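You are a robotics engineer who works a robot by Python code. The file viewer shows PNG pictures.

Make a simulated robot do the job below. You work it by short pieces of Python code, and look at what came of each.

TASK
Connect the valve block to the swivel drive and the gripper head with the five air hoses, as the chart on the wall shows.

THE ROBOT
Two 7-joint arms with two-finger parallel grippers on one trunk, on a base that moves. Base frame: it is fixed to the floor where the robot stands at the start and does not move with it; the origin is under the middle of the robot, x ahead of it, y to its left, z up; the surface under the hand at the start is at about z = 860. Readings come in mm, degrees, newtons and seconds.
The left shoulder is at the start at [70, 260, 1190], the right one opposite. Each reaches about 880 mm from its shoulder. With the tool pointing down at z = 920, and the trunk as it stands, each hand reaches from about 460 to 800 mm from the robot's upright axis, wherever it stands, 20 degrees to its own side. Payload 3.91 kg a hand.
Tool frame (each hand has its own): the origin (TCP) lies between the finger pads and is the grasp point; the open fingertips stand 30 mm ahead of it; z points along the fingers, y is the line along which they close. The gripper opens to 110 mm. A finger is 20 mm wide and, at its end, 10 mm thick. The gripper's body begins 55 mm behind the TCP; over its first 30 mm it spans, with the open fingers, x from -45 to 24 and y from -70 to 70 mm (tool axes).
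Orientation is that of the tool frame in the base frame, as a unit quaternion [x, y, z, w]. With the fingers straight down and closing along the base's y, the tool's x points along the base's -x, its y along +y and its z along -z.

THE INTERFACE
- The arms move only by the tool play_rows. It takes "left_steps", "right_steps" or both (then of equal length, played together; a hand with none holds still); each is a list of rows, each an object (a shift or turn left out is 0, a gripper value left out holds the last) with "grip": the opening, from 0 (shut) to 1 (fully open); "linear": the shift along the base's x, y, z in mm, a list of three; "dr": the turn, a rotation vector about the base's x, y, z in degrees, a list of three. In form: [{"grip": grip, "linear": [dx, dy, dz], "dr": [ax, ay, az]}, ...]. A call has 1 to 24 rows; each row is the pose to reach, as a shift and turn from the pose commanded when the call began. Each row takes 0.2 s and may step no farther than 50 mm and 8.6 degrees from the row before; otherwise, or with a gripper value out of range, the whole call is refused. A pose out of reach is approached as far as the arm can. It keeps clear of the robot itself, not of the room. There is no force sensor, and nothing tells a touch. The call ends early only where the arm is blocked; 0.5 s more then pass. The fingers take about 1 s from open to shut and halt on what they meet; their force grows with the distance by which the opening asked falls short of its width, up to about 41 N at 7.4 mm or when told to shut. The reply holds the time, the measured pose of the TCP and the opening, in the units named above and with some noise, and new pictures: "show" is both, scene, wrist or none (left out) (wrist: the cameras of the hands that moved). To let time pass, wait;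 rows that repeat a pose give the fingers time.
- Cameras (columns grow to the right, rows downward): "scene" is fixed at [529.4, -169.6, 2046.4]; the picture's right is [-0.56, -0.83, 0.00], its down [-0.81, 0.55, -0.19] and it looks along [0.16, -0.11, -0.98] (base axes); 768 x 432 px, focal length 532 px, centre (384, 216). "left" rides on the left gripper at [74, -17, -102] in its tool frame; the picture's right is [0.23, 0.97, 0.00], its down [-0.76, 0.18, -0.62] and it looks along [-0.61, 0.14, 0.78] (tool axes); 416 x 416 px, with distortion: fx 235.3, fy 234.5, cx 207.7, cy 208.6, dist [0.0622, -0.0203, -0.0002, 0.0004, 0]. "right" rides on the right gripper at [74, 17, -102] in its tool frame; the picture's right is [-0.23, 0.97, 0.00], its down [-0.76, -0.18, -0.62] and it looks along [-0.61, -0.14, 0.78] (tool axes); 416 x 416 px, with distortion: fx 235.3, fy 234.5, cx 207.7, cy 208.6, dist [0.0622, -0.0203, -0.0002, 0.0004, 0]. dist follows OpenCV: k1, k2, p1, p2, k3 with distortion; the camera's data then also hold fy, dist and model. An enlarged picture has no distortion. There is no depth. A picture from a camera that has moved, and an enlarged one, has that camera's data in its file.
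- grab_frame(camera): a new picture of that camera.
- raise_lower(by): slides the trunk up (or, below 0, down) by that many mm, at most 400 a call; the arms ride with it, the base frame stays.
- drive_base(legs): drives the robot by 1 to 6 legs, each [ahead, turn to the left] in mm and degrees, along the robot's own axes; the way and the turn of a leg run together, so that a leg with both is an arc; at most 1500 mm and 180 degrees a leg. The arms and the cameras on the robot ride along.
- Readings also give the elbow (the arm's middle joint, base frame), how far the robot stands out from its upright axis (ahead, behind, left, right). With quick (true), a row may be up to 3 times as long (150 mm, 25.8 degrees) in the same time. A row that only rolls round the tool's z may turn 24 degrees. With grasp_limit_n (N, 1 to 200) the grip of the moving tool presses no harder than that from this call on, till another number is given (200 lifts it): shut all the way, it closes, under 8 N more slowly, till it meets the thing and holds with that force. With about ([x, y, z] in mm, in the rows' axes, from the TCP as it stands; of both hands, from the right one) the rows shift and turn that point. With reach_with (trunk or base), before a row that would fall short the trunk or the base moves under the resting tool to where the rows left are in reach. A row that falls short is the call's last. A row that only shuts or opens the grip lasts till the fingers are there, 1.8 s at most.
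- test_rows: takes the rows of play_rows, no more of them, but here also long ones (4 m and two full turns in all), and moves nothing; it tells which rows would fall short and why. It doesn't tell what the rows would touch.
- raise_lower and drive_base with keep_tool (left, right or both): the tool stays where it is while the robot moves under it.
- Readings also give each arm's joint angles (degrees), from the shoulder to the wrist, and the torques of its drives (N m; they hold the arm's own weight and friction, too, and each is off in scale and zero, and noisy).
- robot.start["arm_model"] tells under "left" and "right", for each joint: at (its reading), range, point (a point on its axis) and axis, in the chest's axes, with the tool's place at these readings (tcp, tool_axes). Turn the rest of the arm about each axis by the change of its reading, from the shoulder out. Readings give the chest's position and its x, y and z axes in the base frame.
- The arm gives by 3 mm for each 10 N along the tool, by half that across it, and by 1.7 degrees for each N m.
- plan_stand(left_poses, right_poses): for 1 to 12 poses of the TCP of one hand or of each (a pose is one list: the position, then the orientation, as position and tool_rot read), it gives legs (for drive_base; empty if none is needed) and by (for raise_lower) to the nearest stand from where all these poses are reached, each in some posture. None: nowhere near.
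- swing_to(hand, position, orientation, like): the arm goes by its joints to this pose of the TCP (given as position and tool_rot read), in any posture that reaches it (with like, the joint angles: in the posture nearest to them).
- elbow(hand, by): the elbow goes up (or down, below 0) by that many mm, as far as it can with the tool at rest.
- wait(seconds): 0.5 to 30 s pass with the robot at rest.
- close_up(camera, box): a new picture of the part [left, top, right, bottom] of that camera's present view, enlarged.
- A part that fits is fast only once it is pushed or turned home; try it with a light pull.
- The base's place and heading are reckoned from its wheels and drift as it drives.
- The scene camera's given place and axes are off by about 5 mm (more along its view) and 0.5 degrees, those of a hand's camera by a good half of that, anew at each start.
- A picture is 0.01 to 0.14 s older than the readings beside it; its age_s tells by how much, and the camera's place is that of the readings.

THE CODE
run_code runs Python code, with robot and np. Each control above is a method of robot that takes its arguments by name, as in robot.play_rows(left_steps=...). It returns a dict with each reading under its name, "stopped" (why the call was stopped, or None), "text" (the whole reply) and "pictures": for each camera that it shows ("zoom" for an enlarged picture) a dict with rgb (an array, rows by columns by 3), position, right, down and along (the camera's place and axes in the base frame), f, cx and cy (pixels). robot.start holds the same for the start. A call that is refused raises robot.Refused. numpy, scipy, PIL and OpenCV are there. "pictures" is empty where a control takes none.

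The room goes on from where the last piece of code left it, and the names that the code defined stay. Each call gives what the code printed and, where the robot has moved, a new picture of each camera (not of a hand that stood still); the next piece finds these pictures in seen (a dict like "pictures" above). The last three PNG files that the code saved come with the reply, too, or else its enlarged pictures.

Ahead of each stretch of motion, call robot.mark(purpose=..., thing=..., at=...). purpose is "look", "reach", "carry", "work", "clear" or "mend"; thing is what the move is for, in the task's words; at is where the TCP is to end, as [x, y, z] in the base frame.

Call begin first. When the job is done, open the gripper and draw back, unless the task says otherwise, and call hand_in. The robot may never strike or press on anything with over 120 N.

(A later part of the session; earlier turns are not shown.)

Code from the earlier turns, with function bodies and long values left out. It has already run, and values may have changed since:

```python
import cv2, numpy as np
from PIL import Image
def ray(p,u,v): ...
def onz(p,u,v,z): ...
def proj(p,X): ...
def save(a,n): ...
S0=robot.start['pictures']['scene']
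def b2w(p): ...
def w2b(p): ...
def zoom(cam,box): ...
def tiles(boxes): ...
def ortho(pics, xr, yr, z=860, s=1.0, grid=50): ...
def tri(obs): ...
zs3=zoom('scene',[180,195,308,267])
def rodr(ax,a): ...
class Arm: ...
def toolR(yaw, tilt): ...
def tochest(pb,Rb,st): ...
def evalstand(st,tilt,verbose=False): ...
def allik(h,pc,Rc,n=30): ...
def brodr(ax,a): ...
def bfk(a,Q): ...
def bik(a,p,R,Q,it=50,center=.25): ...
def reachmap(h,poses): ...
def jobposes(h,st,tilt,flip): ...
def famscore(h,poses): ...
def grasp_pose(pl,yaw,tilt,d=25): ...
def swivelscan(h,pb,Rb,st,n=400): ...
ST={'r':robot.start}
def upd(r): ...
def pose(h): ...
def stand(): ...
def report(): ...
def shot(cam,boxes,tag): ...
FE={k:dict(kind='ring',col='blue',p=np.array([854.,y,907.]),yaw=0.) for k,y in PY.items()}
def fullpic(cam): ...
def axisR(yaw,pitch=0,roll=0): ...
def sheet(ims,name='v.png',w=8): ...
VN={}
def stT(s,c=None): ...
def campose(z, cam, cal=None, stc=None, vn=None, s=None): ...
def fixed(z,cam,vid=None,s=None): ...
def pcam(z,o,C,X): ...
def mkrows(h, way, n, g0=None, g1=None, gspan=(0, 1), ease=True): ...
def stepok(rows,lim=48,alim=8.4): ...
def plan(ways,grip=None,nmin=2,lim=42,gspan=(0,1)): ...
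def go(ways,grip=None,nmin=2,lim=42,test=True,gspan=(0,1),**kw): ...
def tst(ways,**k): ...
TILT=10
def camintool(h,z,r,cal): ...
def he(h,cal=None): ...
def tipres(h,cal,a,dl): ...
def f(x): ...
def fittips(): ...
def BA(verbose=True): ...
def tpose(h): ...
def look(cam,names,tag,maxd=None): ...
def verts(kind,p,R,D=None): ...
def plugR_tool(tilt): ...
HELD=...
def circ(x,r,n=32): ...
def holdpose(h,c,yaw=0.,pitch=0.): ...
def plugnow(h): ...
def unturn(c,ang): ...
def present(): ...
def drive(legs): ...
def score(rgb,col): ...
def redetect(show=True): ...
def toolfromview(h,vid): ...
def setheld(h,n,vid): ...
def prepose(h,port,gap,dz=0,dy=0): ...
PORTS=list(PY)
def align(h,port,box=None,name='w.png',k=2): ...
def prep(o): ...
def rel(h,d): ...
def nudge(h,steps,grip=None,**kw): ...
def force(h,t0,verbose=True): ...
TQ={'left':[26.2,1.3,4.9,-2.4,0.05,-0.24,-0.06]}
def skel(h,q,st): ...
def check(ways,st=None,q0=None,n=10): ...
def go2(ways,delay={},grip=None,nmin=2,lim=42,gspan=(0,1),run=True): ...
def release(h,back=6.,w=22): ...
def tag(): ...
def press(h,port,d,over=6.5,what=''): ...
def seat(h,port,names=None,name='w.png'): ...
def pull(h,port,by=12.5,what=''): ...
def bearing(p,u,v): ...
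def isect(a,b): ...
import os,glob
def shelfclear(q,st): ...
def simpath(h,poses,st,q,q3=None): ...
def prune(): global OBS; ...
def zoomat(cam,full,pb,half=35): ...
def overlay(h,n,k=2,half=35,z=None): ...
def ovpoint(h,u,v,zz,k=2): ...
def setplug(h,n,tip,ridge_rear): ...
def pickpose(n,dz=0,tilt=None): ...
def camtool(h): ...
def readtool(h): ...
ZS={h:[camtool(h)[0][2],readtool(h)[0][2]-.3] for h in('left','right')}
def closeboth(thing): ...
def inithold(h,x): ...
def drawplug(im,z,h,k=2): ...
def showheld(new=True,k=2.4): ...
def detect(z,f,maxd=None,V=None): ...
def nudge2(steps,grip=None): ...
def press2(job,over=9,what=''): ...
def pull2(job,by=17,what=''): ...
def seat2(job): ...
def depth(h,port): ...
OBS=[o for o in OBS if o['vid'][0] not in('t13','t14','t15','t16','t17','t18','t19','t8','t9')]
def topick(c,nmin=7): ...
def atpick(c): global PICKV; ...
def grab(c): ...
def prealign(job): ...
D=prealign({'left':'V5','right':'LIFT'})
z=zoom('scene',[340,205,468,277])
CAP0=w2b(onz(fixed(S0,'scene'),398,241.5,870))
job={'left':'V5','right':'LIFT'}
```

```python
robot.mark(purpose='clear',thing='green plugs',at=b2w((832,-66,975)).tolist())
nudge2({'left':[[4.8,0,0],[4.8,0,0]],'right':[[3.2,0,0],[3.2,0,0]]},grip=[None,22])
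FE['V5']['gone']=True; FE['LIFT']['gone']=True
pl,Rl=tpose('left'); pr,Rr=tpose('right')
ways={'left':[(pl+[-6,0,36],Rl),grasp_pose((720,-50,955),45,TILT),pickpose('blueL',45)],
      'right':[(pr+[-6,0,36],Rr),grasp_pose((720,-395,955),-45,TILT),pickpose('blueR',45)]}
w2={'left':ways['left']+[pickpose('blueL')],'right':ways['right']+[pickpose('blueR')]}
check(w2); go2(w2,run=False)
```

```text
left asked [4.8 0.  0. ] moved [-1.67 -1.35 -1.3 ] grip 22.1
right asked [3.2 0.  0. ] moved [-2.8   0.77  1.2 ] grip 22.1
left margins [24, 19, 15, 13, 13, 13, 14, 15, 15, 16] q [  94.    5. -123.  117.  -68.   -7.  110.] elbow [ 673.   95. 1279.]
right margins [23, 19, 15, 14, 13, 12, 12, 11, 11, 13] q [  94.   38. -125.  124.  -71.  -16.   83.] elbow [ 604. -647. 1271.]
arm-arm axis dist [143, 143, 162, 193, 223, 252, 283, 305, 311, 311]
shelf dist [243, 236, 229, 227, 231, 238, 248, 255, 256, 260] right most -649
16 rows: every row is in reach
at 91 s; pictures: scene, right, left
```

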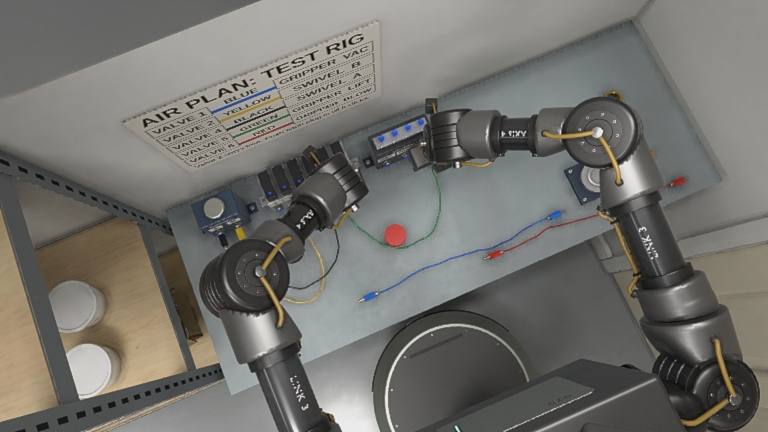

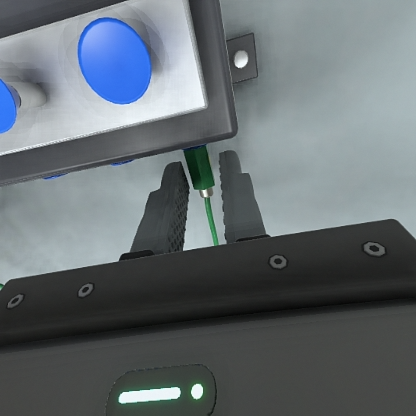

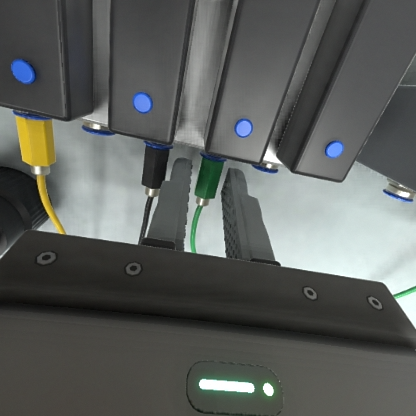

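```python
robot.mark(purpose='reach',thing='blue air hose plugs',at=b2w(pickpose('blueL')[0]).tolist())
ways['left'][-1]=pickpose('blueL',30); ways['right'][-1]=pickpose('blueR',30)
r=go2(ways,nmin=15)
t_=tag(); ims=look('right',present(),t_)+look('left',present(),t_); sheet(ims); BA(False)
for h in HELD: print(h,tpose(h)[0],camtool(h)[0],readtool(h)[0])
print(FE['blueL'],FE['blueR'])
fr=fixed(fullpic('right'),'right',(t_,'right')); s_=score(fr['rgb'],'red')
pts=np.argwhere(s_[20:230]>70)+[20,0]; P=np.array([w2b(onz(fr,u+.5,v+.5,862)) for v,u in pts])
for y in (-520,-505,-495,-485,-470):
    m=np.abs(P[:,1]-y)<3
    if m.any(): print('red hose at y',y,P[m,0].mean().round(1))
```

```text
15 rows: every row is in reach
t 95.0 stand [ 225.6 -168.1   -0.3 1274.1]
left [611.1 -49.  924.7] yaw,tilt,roll [91.1  9.7 -0.2] grip 22.1 q [  96    6 -119  121  -72   -5  113] elbow [ 676.   99. 1298.]
right [ 615.3 -494.5  923.2] yaw,tilt,roll [-89.5   9.8   0.2] grip 22.1 q [  99   39 -127  128  -71  -14   85] elbow [ 605. -651. 1302.]
rms 0.59 {'rr': 8.56, 'rt': 0.84, 'hl': 25.16, 'hr': 7.45} zp,zh,yaw [904.64 866.81   0.28] [0.65 0.67 0.17] dz 37.84 +- 0.31
poor [(('t6', 'left'), 'A', 1.6)]
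left [610.57 -46.64 923.98] [611.26 -46.76 924.12] [611.94 -46.44 924.7 ]
right [ 615.81 -493.25  924.01] [ 615.69 -493.67  923.98] [ 615.7  -491.95  923.2 ]
{'kind': 'hex', 'col': 'blue', 'p': array([610.7 , -41.03, 866.81]), 'yaw': np.float64(90.65456898862968)} {'kind': 'hex', 'col': 'blue', 'p': array([ 615.17, -496.44,  866.67]), 'yaw': np.float64(-89.40780216342806)}
red hose at y -520 586.5
red hose at y -505 588.7
red hose at y -495 590.1
red hose at y -485 590.8
at 95 s; pictures: scene, right, left, v.png
```

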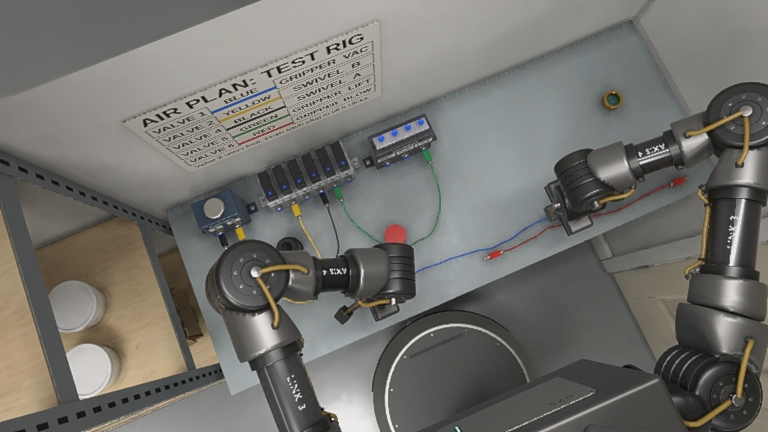

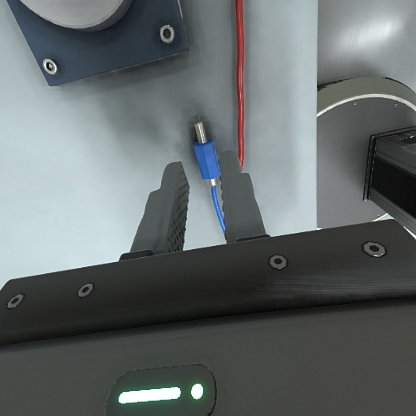

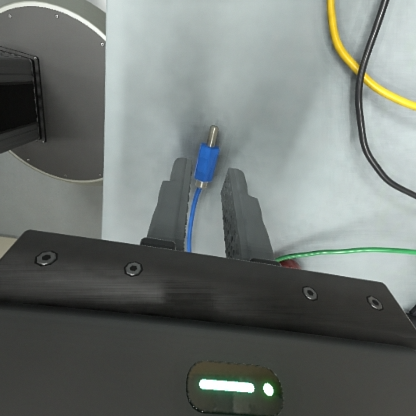

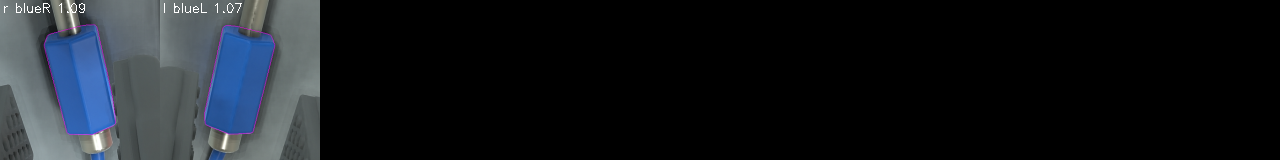

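```python
pR,RR=pickpose('blueR')
ways={'left':[pickpose('blueL')],'right':[(pR+[0.6,0,0],RR)]}
r=go2(ways,nmin=3); atpick('blue')
```

```text
3 rows: every row is in reach
t 96.0 stand [ 225.6 -168.1   -0.3 1274.1]
left [608.7 -49.1 893.3] yaw,tilt,roll [90.7 10.1 -0.4] grip 22.1 q [  92    5 -121  117  -71   -8  111] elbow [ 679.   95. 1271.]
right [ 614.9 -492.6  893.4] yaw,tilt,roll [-89.5  10.3  -0. ] grip 22.1 q [  94   37 -127  125  -69  -17   84] elbow [ 611. -643. 1280.]
rms 0.62 {'rr': 8.56, 'rt': 0.84, 'hl': 25.15, 'hr': 7.48} zp,zh,yaw [904.66 866.81   0.29] [0.65 0.67 0.16] dz 37.85 +- 0.31
poor [(('t6', 'left'), 'A', 1.6), (('t27', 'right'), 'blueR', 8.1)]
left [610.55 -47.36 893.17] [610.64 -47.83 893.36] [609.68 -46.32 893.3 ] plug in tool [ 1.47  0.12 27.04] [0.98 0.   0.18]
right [ 615.41 -490.65  894.7 ] [ 615.28 -491.29  894.57] [ 615.34 -489.8   893.4 ] plug in tool [ 0.8   0.23 28.64] [0.98 0.01 0.18]
at 96 s; pictures: scene, right, left, v.png
```

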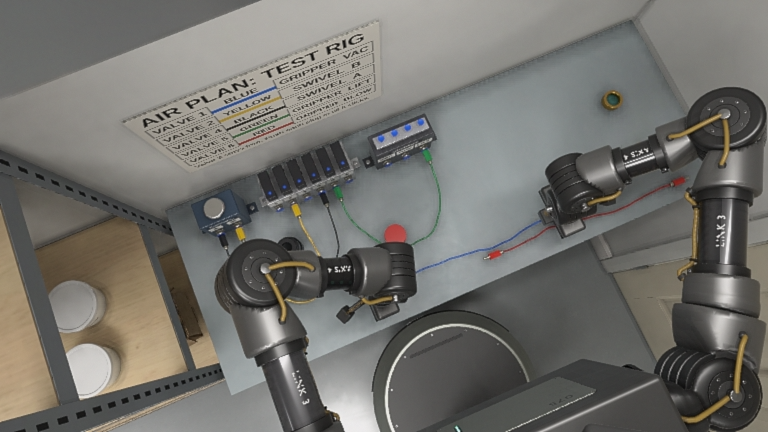

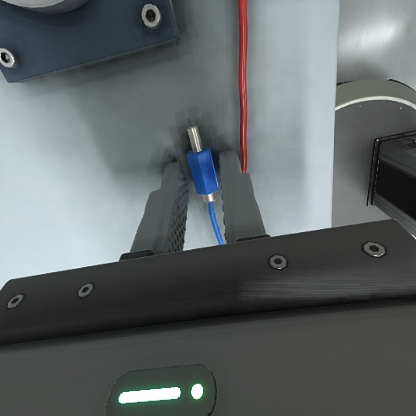

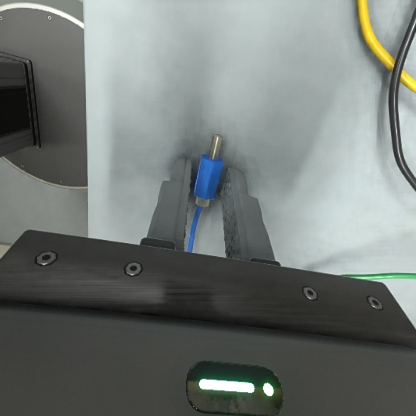

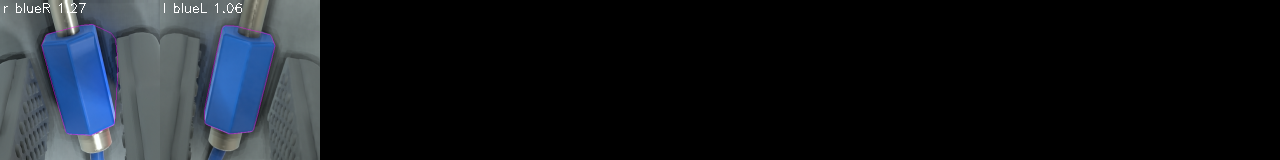

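```python
OBS=[o for o in OBS if not(o['vid']==('t27','right'))]; VN.pop(('t27','right')); BA(False)
ZS['right']=[camtool('right')[0][2],readtool('right')[0][2]-.3]
grab('blue')
```

```text
rms 0.59 {'rr': 8.56, 'rt': 0.84, 'hl': 25.15, 'hr': 7.46} zp,zh,yaw [904.66 866.84   0.28] [0.65 0.67 0.17] dz 37.82 +- 0.31
poor [(('t3', 'left'), 'blueL', 3.5), (('t6', 'left'), 'A', 1.6)]
t 96.8 stand [ 225.6 -168.1   -0.3 1274.1]
left [608.9 -49.3 893.2] yaw,tilt,roll [90.6 10.1 -0.4] grip 14.1 q [  92    5 -121  117  -71   -8  111] elbow [ 679.   95. 1271.]
right [ 615.2 -492.9  893.1] yaw,tilt,roll [-89.5  10.3  -0. ] grip 14.1 q [  94   37 -127  125  -69  -17   84] elbow [ 609. -642. 1277.]
{'left': array([893.2, 893. , 893.2, 892.9]), 'right': array([894.6, 893.1, 894.2, 892.8])}
left [ 1.49 -0.2  26.91]
right [ 1.66  0.   27.53]
at 97 s; pictures: scene, right, left, w.png
```

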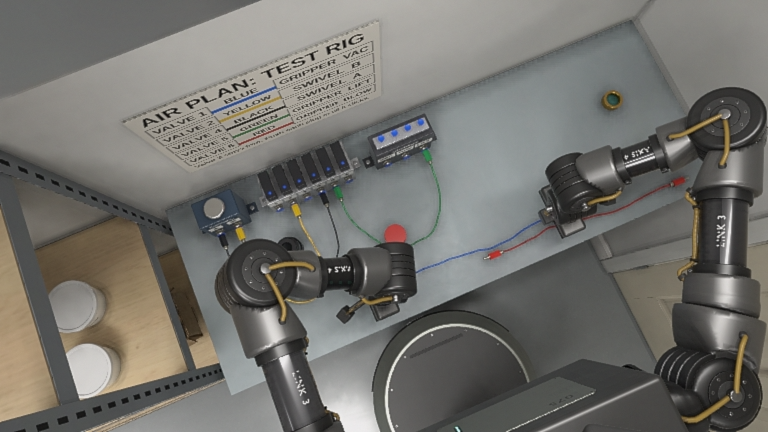

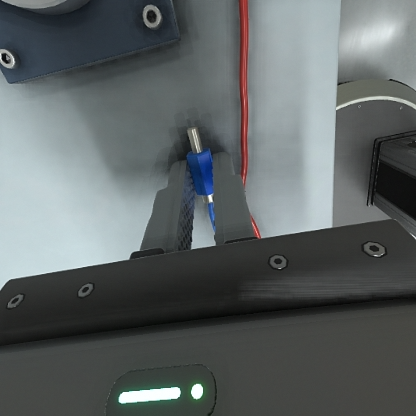

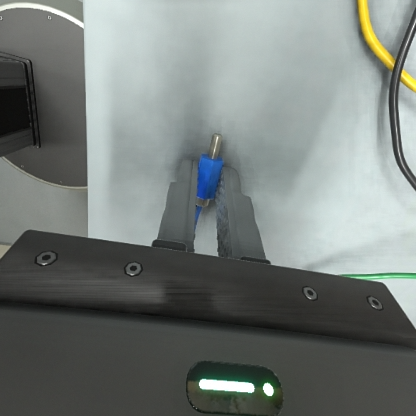

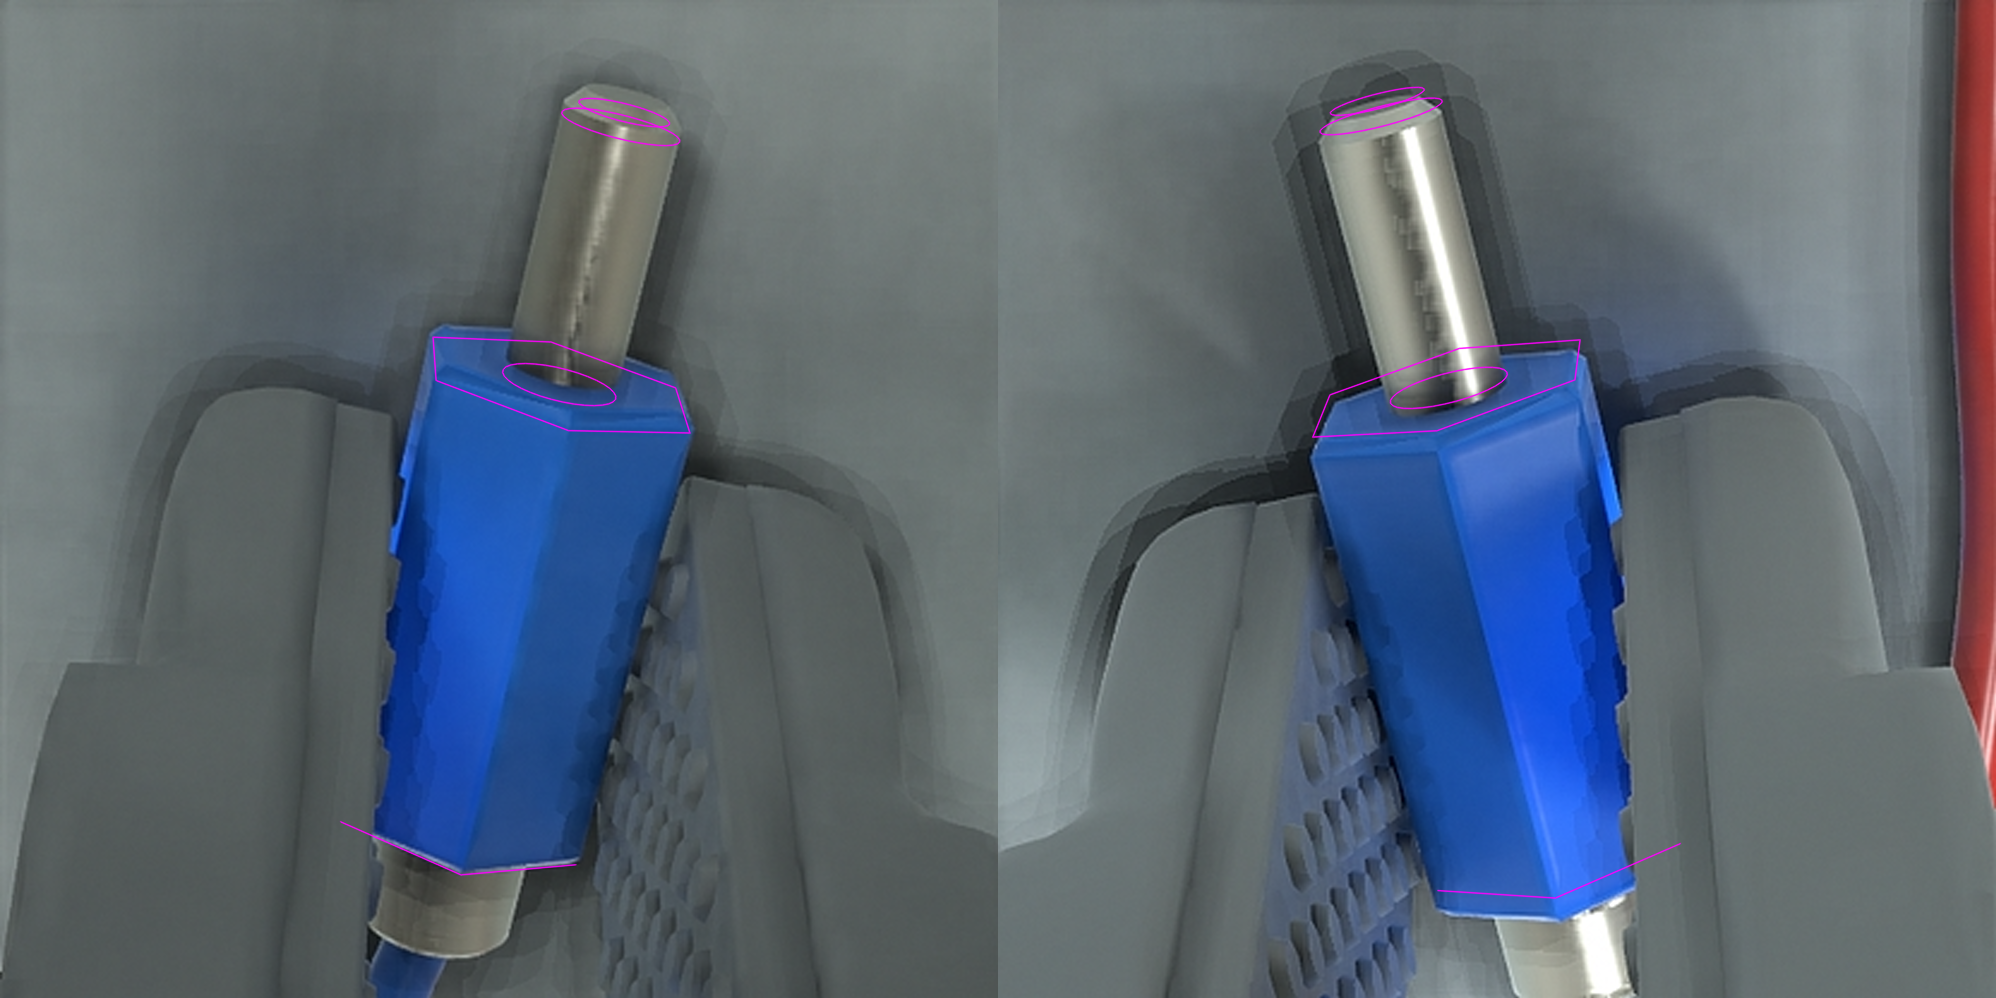

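```python
HELD['left']['c']=HELD['left']['c']+0.65*HELD['left']['R'][:,0]+[0,0.1,0]; HELD['right']['c']=HELD['right']['c']-0.45*HELD['right']['R'][:,0]+[0,0.05,-.3]
l0=plugnow('left')[0]; r0=plugnow('right')[0]
ways={'left':[holdpose('left',l0+[3,-6,40],84),holdpose('left',(700,-30,980),40),holdpose('left',(800,30,972),6),prepose('left','V1',9,35,-4),prepose('left','V1',6)],
      'right':[holdpose('right',r0+[3,12,40],-84),holdpose('right',(700,-385,980),-40),holdpose('right',(790,-292,972),-6),holdpose('right',(808,-256,955)),holdpose('right',(810,-250,942))]}
w2={'left':ways['left']+[prepose('left','V1',-24)],'right':ways['right']}
check(w2); go2(w2,run=False)
print([int(shelfclear(q,stand())) for q in simpath('left',w2['left'],stand(),np.array(ST['r']['left_joint angles']))])
```

```text
left margins [14, 15, 16, 16, 17, 19, 20, 22, 24, 23] q [  94.   25. -116.   81.  -61.   -1.  -32.] elbow [ 653.  224. 1284.]
right margins [12, 11, 12, 13, 14, 16, 17, 19, 20, 20] q [  99.    7. -116.   86.  -64.    1.  -10.] elbow [ 670. -448. 1321.]
arm-arm axis dist [296, 283, 268, 255, 244, 245, 259, 279, 279, 261]
shelf dist [262, 260, 249, 232, 213, 186, 157, 129, 116, 131] right most -638
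16 rows: every row is in reach
[166, 117, 43, 20, 20, 36]
at 97 s; pictures: scene
```

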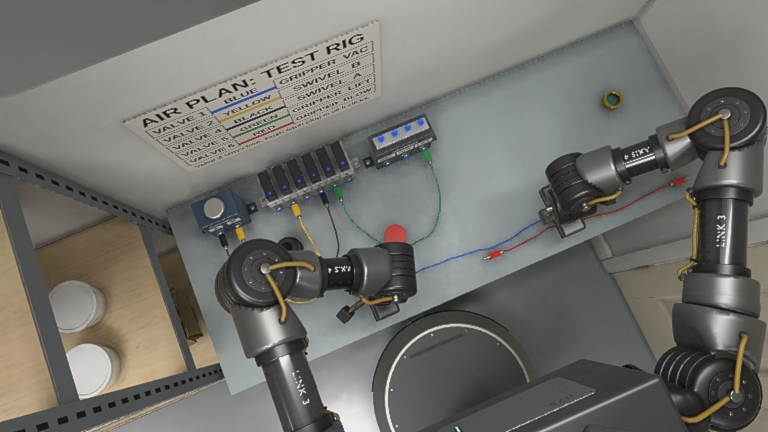

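```python
robot.mark(purpose='carry',thing='blue air hose to valve 1',at=b2w(ways['left'][-1][0]).tolist())
r=go2(ways,nmin=18)
print('clear',shelfclear(np.array(r['left_joint angles']),stand()))
t_=tag(); look('right',[n for n in present() if n in PORTS],t_)
D=prealign({'left':'V1'})
z=zoom('left',[130,170,300,250]); save(z['rgb'],'v.png')
```

```text
18 rows: every row is in reach
t 100.9 stand [ 225.6 -168.1   -0.4 1272.1]
left [819.9  64.8 932.1] yaw,tilt,roll [0.6 9.9 0.4] grip 14.1 q [  99   26 -124   91  -56   -2  -24] elbow [ 650.  227. 1308.]
right [ 805.  -250.4  965. ] yaw,tilt,roll [ 0.6 10.   0.1] grip 14.1 q [ 101    6 -119   87  -61    2   -9] elbow [ 670. -444. 1328.]
clear 26.560738231738924
rms 0.6 {'rr': 8.56, 'rt': 0.84, 'hl': 25.15, 'hr': 7.46} zp,zh,yaw [904.63 866.81   0.27] [0.65 0.67 0.16] dz 37.82 +- 0.31
poor [(('t3', 'left'), 'blueL', 3.5), (('t6', 'left'), 'A', 1.6)]
left [819.52  68.06 931.74] [819.61  68.38 931.18] [820.86  67.09 932.1 ]
left V1 tip minus mouth (along, left, up) [-4.75  1.5   0.87] yaw,pitch [ 0.45 -0.13]
at 102 s; pictures: scene, right, left, w.png, v.png
```

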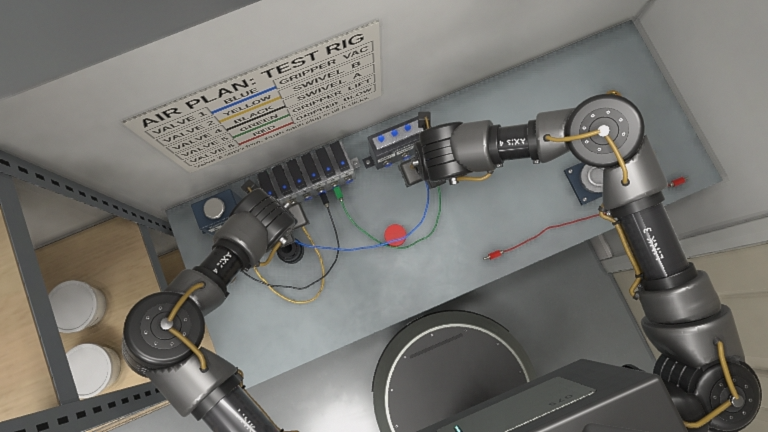

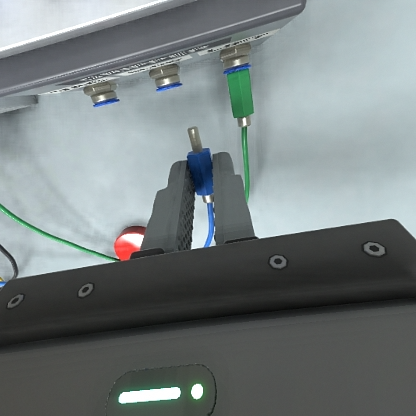

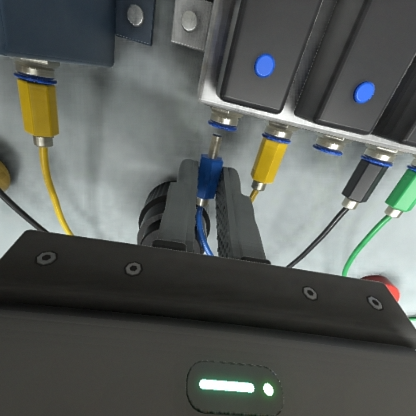

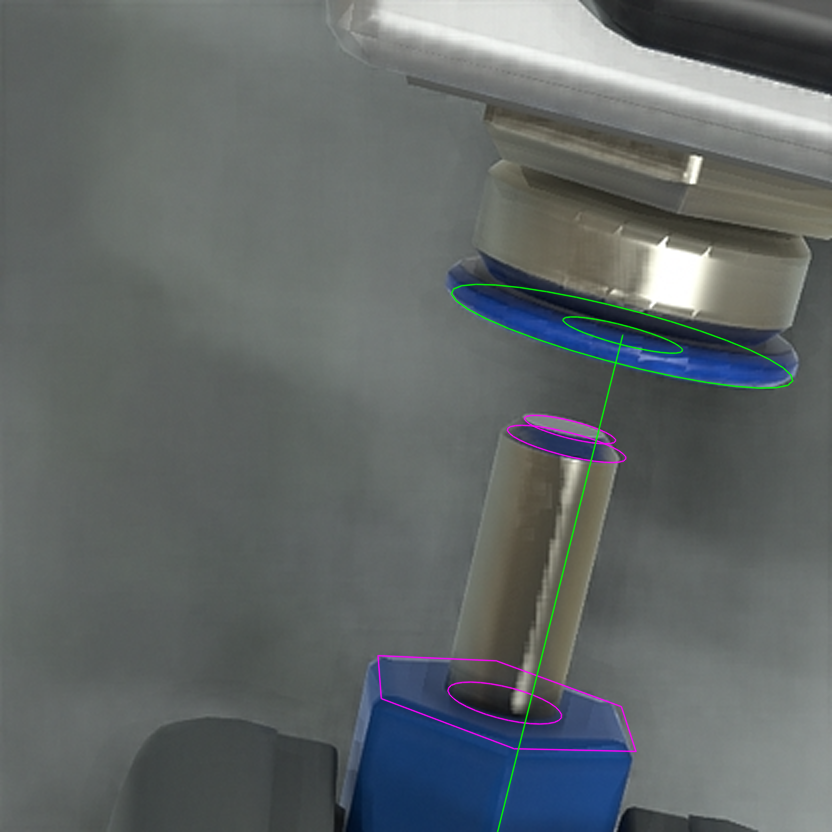

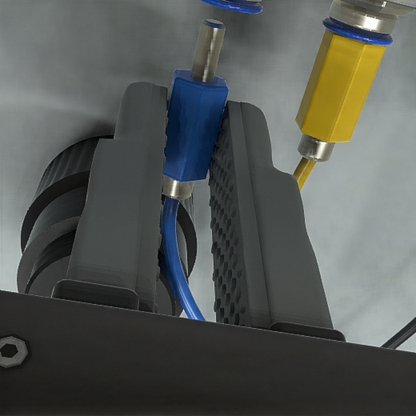

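```python
z=zoom('scene',[230,212,358,284]); 
a=cv2.resize(S0['rgb'][212:284,230:358],None,fx=6,fy=6,interpolation=cv2.INTER_CUBIC)
zo=np.zeros_like(z['rgb']); M=np.float32([[1,0,-300],[0,1,-102]]); zo=cv2.warpAffine(zs3['rgb'],M,(768,432))
save(np.vstack([z['rgb'],zo]),'w.png')
```

```text
at 102 s; pictures: w.png
```

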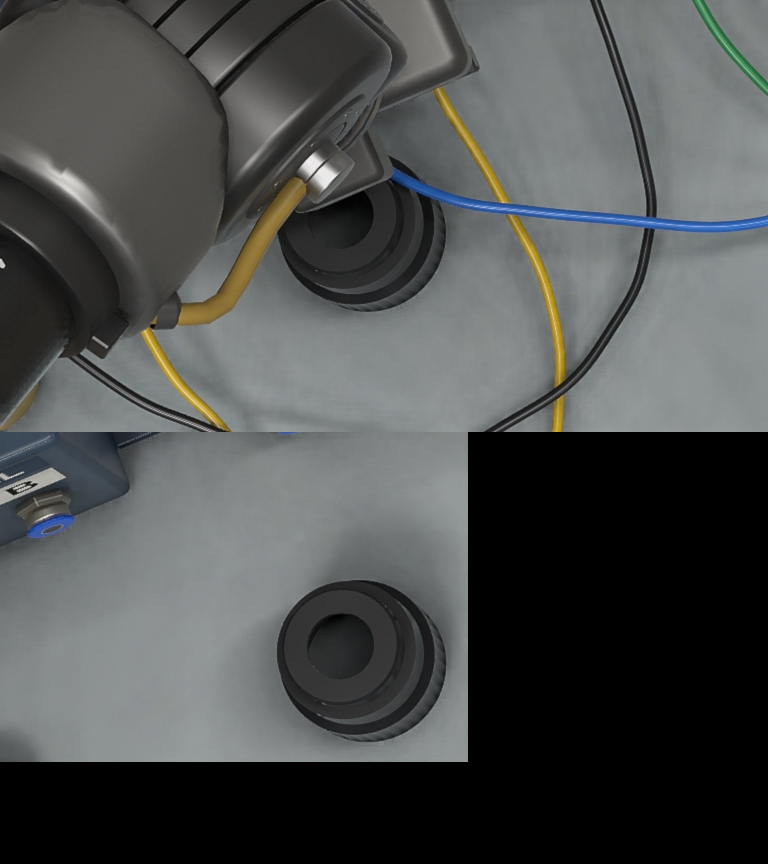

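```python
HELD['left']['c']=HELD['left']['c']+[0,-0.25,0]
d=np.array([-4.8,1.75,0.7])
press2({'left':('V1',d)},over=8.5,what='blue air hose into valve 1'); seat2({'left':'V1'}); report()
```

```text
left asked [27.11 -1.62 -0.7 ] moved [ 6.92 -1.47 -1.  ] grip 14.3
hand pushes with (bx,by,z) N [39.9  0.8 -0.7] res [-0.07 -1.48 -0.13 -0.72 -0.09  0.07 -0.01]
rms 0.6 {'rr': 8.56, 'rt': 0.84, 'hl': 25.15, 'hr': 7.46} zp,zh,yaw [904.63 866.81   0.27] [0.65 0.67 0.16] dz 37.82 +- 0.31
poor [(('t3', 'left'), 'blueL', 3.5), (('t6', 'left'), 'A', 1.6)]
left V1 tip minus mouth (along, left, up) [ 2.35 -0.99 -1.16] yaw,pitch [-0.24 -2.57]
t 103.4 stand [ 225.4 -168.1   -0.3 1272.2]
left [826.8  63.3 931.1] yaw,tilt,roll [-0.   7.4  0.6] grip 14.3 q [  98   23 -124   84  -57    4  -28] elbow [ 654.  213. 1304.]
right [ 799.6 -250.7  969.4] yaw,tilt,roll [ 0.6 10.2  0.2] grip 14.1 q [ 101    6 -119   87  -61    2   -9] elbow [ 673. -447. 1326.]
at 103 s; pictures: scene, right, left, w.png
```

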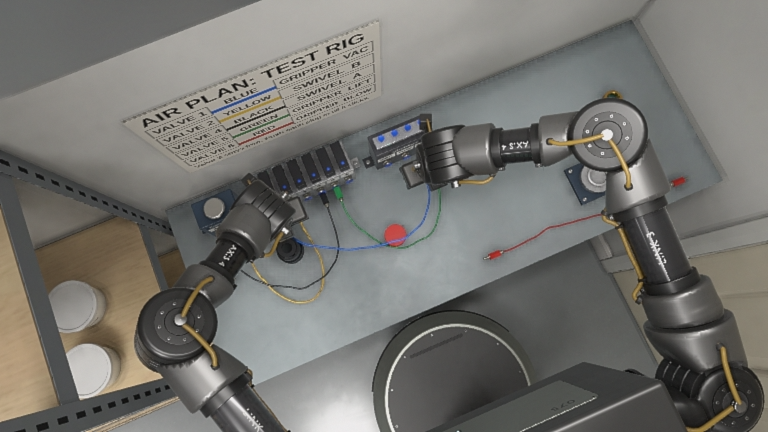

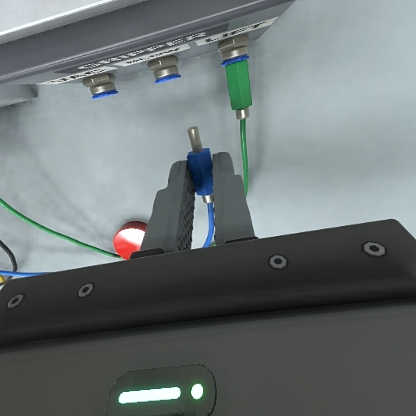

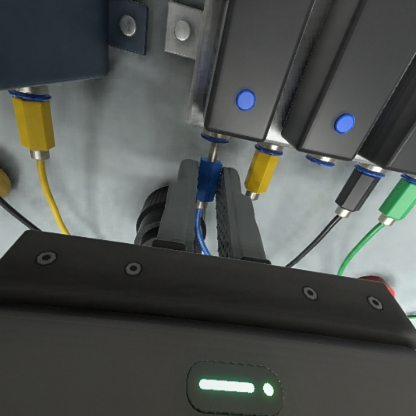

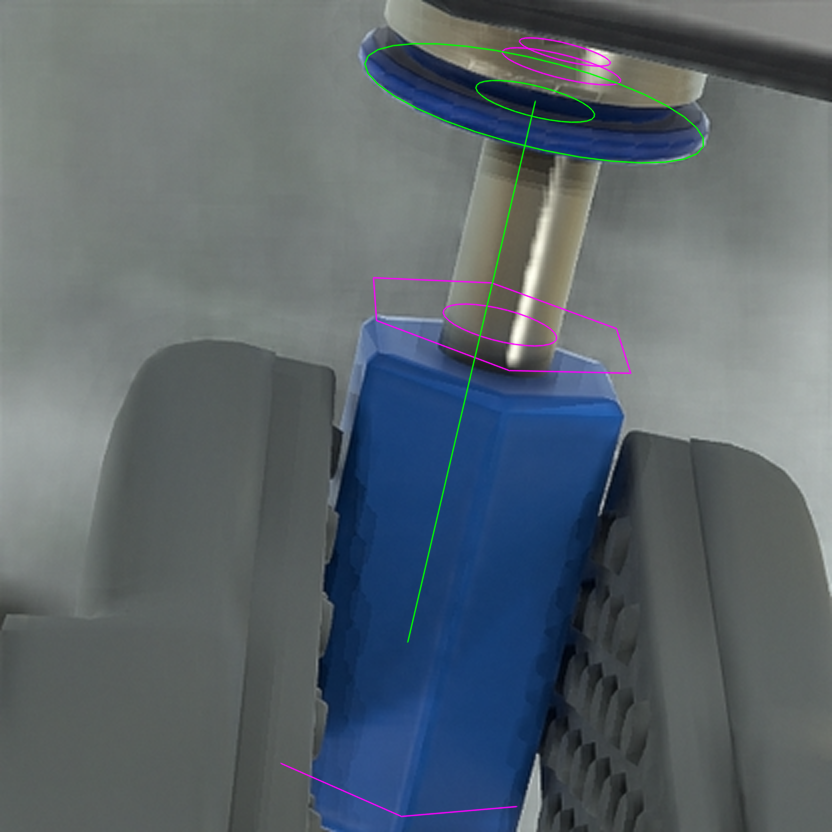

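```python
robot.mark(purpose='mend',thing='blue plug missed valve 1: back off',at=b2w(prepose('left','V1',3)[0]).tolist())
nudge('left',[[-10,0,0],[-19,0,0],[-24,0.8,0.8]]); force('left',TQ['left'])
HELD['left']['c']=HELD['left']['c']-1.95*HELD['left']['R'][:,0]
t_=tag(); look('right',[n for n in present() if n in PORTS],t_)
D=prealign({'left':'V1'}); os.replace('w.png','v.png'); showheld()
```

```text
asked [-24.    0.8   0.8] moved [-4.75  0.79  0.5 ] grip 13.9 torques [22.57, 0.4, 5.95, -0.6, -0.07, -0.19, -0.13]
hand pushes with (bx,by,z) N [ 0.5 -0.3  0.6] res [-0.43  0.06  0.39 -0.08 -0.04 -0.   -0.08]
rms 0.61 {'rr': 8.55, 'rt': 0.84, 'hl': 25.15, 'hr': 7.45} zp,zh,yaw [904.71 866.9    0.28] [0.65 0.67 0.16] dz 37.81 +- 0.31
poor [(('t6', 'left'), 'A', 1.6)]
left [821.89  66.02 930.92] [821.83  64.52 931.75] [823.1  66.7 931.6]
left V1 tip minus mouth (along, left, up) [-4.17 -0.41  0.12] yaw,pitch [0.22 0.17]
at 105 s; pictures: scene, right, left, v.png, w.png
```

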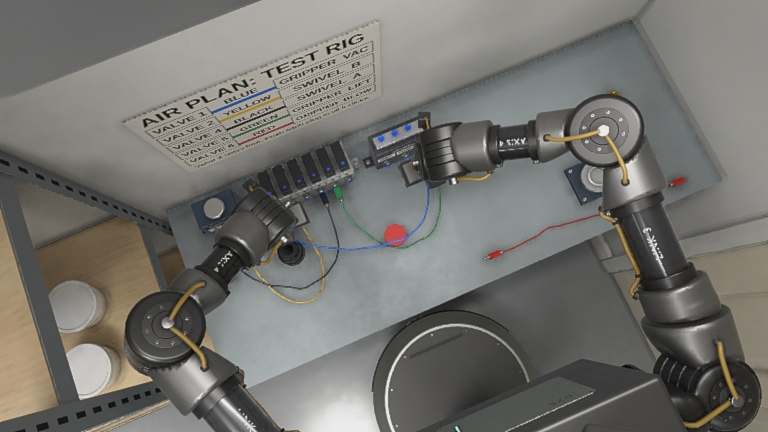

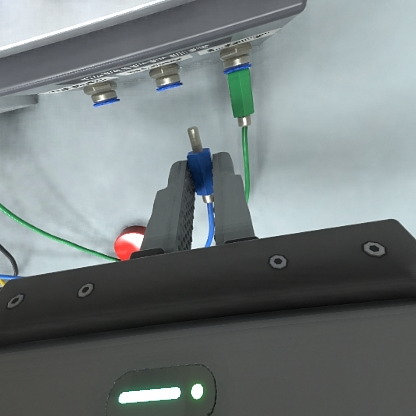

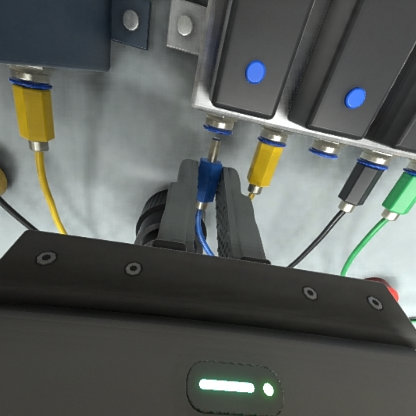

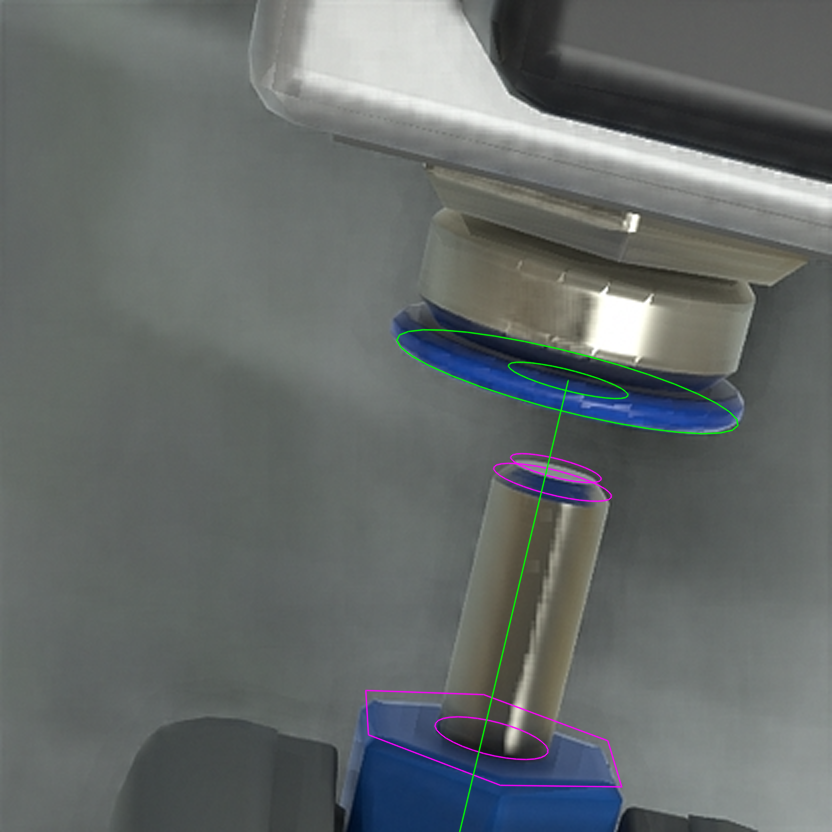

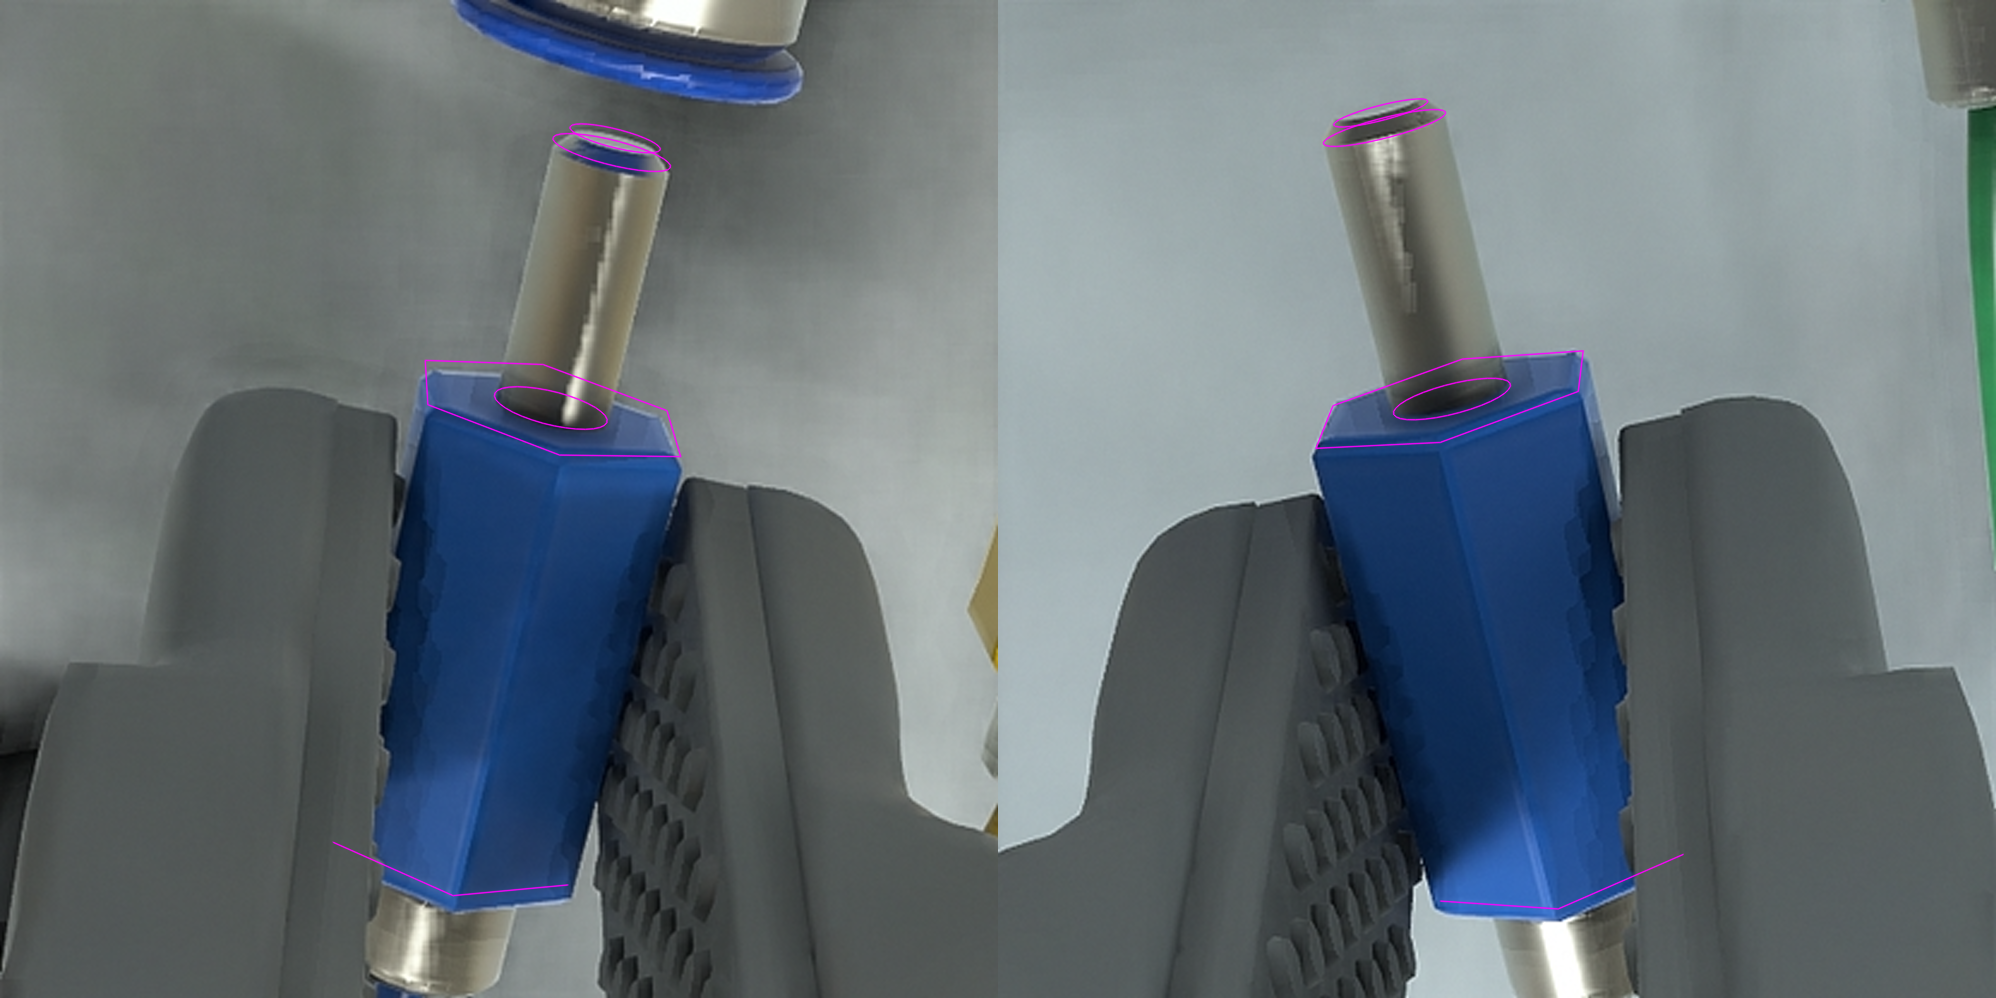

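```python
HELD['left']['c']=HELD['left']['c']-0.25*HELD['left']['R'][:,0]
def settle(job):
    t_=tag()
    for h,port in job.items(): look(h,[n for n in present() if n in PORTS and n!=port],t_)
    BA(False); D={}
    for h,port in job.items():
        c,R=plugnow(h); f=FE[port]; D[h]=axisR(f['yaw']).T@(c+R[:,0]*26.5-f['p']); print(h,'depth, left, up',D[h])
    return D
def insert(jobd,over,what,purpose='work'):
    steps={}
    for h,(port,d) in jobd.items():
        TQ[h]=ST['r'][h+'_joint torques']; R=axisR(FE[port]['yaw']); g=-d[0]
        steps[h]=[R@np.array([x,-d[1],-d[2]]) for x in (g*.4,g,g+3.5,g+7)]
    h=list(jobd)[0]; robot.mark(purpose=purpose,thing=what,at=b2w(prepose(h,jobd[h][0],-14)[0]).tolist())
    nudge2(steps); job={h:jobd[h][0] for h in jobd}
    F={h:force(h,TQ[h]) for h in job}; D=settle(job)
    if all(D[h][0]>2 and F[h][0]<10 for h in job):
        rest=13.8+over-7; nudge2({h:[[rest*k,0,0] for k in(.3,.6,.85,1)] for h in job})
        for h in job: force(h,TQ[h])
    else: print('NOT ENTERED')
    seat2(job)
insert({'left':('V1',np.array([-4.4,-0.35,0.1]))},8.5,'blue air hose into valve 1',purpose='mend')
```

```text
left asked [11.4   0.41 -0.1 ] moved [8.55 0.59 1.6 ] grip 13.9
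hand pushes with (bx,by,z) N [ 4.5 -0.7 -0.5] res [ 0.26 -0.41 -0.24  0.08 -0.01 -0.02  0.06]
rms 0.61 {'rr': 8.55, 'rt': 0.84, 'hl': 25.15, 'hr': 7.46} zp,zh,yaw [904.7  866.89   0.29] [0.64 0.67 0.16] dz 37.81 +- 0.31
poor [(('t6', 'left'), 'A', 1.6)]
left depth, left, up [5.08 0.5  1.68]
left asked [15.3  0.   0. ] moved [9.41 0.35 0.  ] grip 13.9
hand pushes with (bx,by,z) N [16.9  1.1 -0.6] res [ 0.27 -1.07 -0.45 -0.73 -0.03  0.12  0.05]
rms 0.61 {'rr': 8.55, 'rt': 0.84, 'hl': 25.15, 'hr': 7.46} zp,zh,yaw [904.7  866.89   0.29] [0.64 0.67 0.16] dz 37.81 +- 0.31
poor [(('t6', 'left'), 'A', 1.6)]
left V1 tip minus mouth (along, left, up) [14.38  0.92  1.93] yaw,pitch [-0.05 -0.71]
at 107 s; pictures: scene, left, w.png
```

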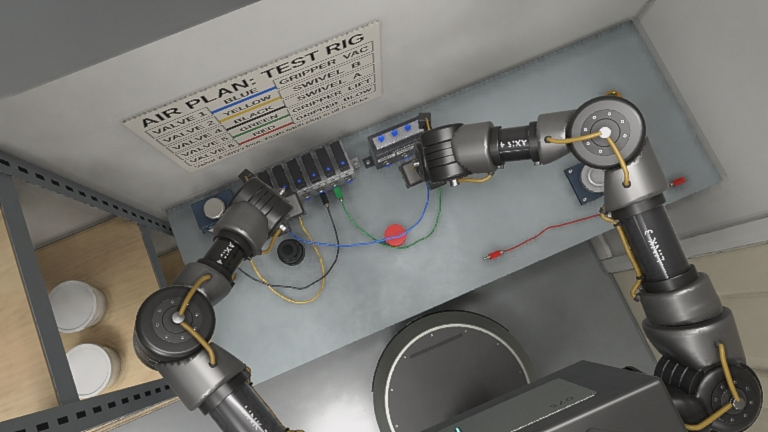

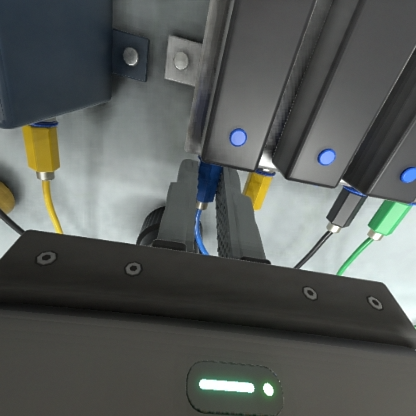

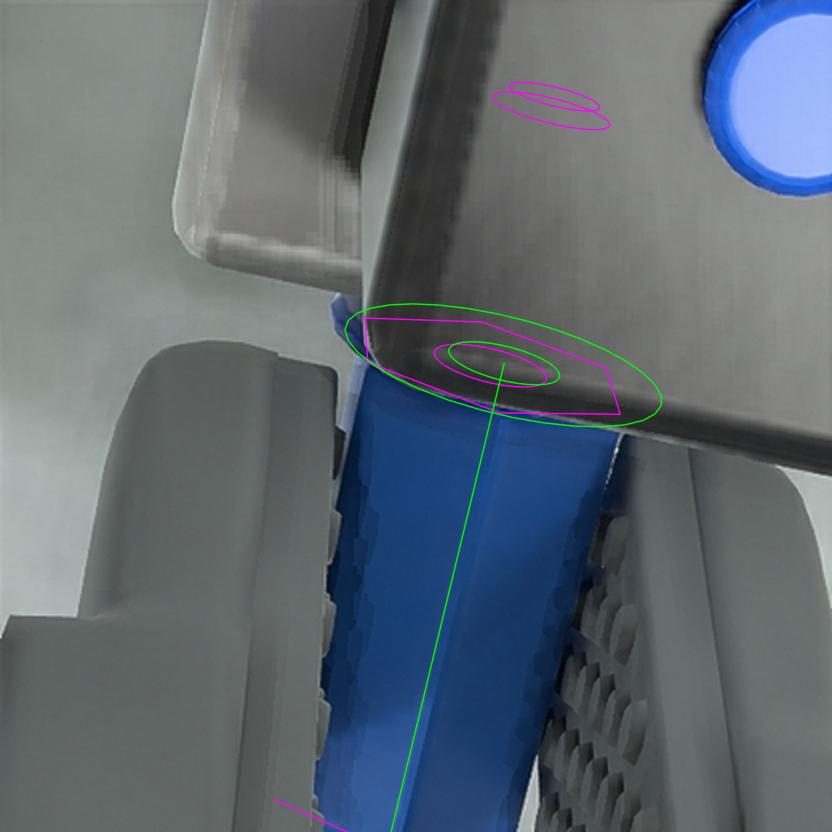

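```python
pull2({'left':'V1'},by=12,what='blue plug in valve 1'); print(camtool('left')[0],readtool('left')[0],prepose('left','V1',-13.8)[0])
S1=np.array(Image.open('pics/'+sorted(f for f in os.listdir('pics') if f.endswith('scene.png'))[0]).convert('RGB'))
z=zoom('scene',[560,215,768,332])
fs=sorted(f for f in os.listdir('pics') if f.endswith('scene.png')); print(len(fs))
ims=[np.array(Image.open('pics/'+f).convert('RGB')) for f in fs]
med=np.percentile(np.array([i for i in ims if i.shape==ims[0].shape]).astype(np.float32),85,axis=0).astype(np.uint8)
save(cv2.resize(med[100:432,500:768],None,fx=3,fy=3,interpolation=cv2.INTER_CUBIC),'v.png')
```

```text
left asked [-12   0   0] moved [-1.29 -0.16 -0.7 ] grip 13.9
hand pushes with (bx,by,z) N [-6.4 -1.8  0.4] res [ 0.14 -0.05 -0.16 -0.25  0.02  0.06  0.04]
rms 0.61 {'rr': 8.55, 'rt': 0.84, 'hl': 25.15, 'hr': 7.46} zp,zh,yaw [904.7  866.89   0.29] [0.64 0.67 0.16] dz 37.81 +- 0.31
poor [(('t6', 'left'), 'A', 1.6)]
left V1 tip minus mouth (along, left, up) [13.67  0.83  1.93] yaw,pitch [0.15 0.58]
[839.53  65.83 931.28] [839.82  67.44 932.5 ] [840.21  66.84 930.89]
61
at 108 s; pictures: scene, right, w.png, v.png
```

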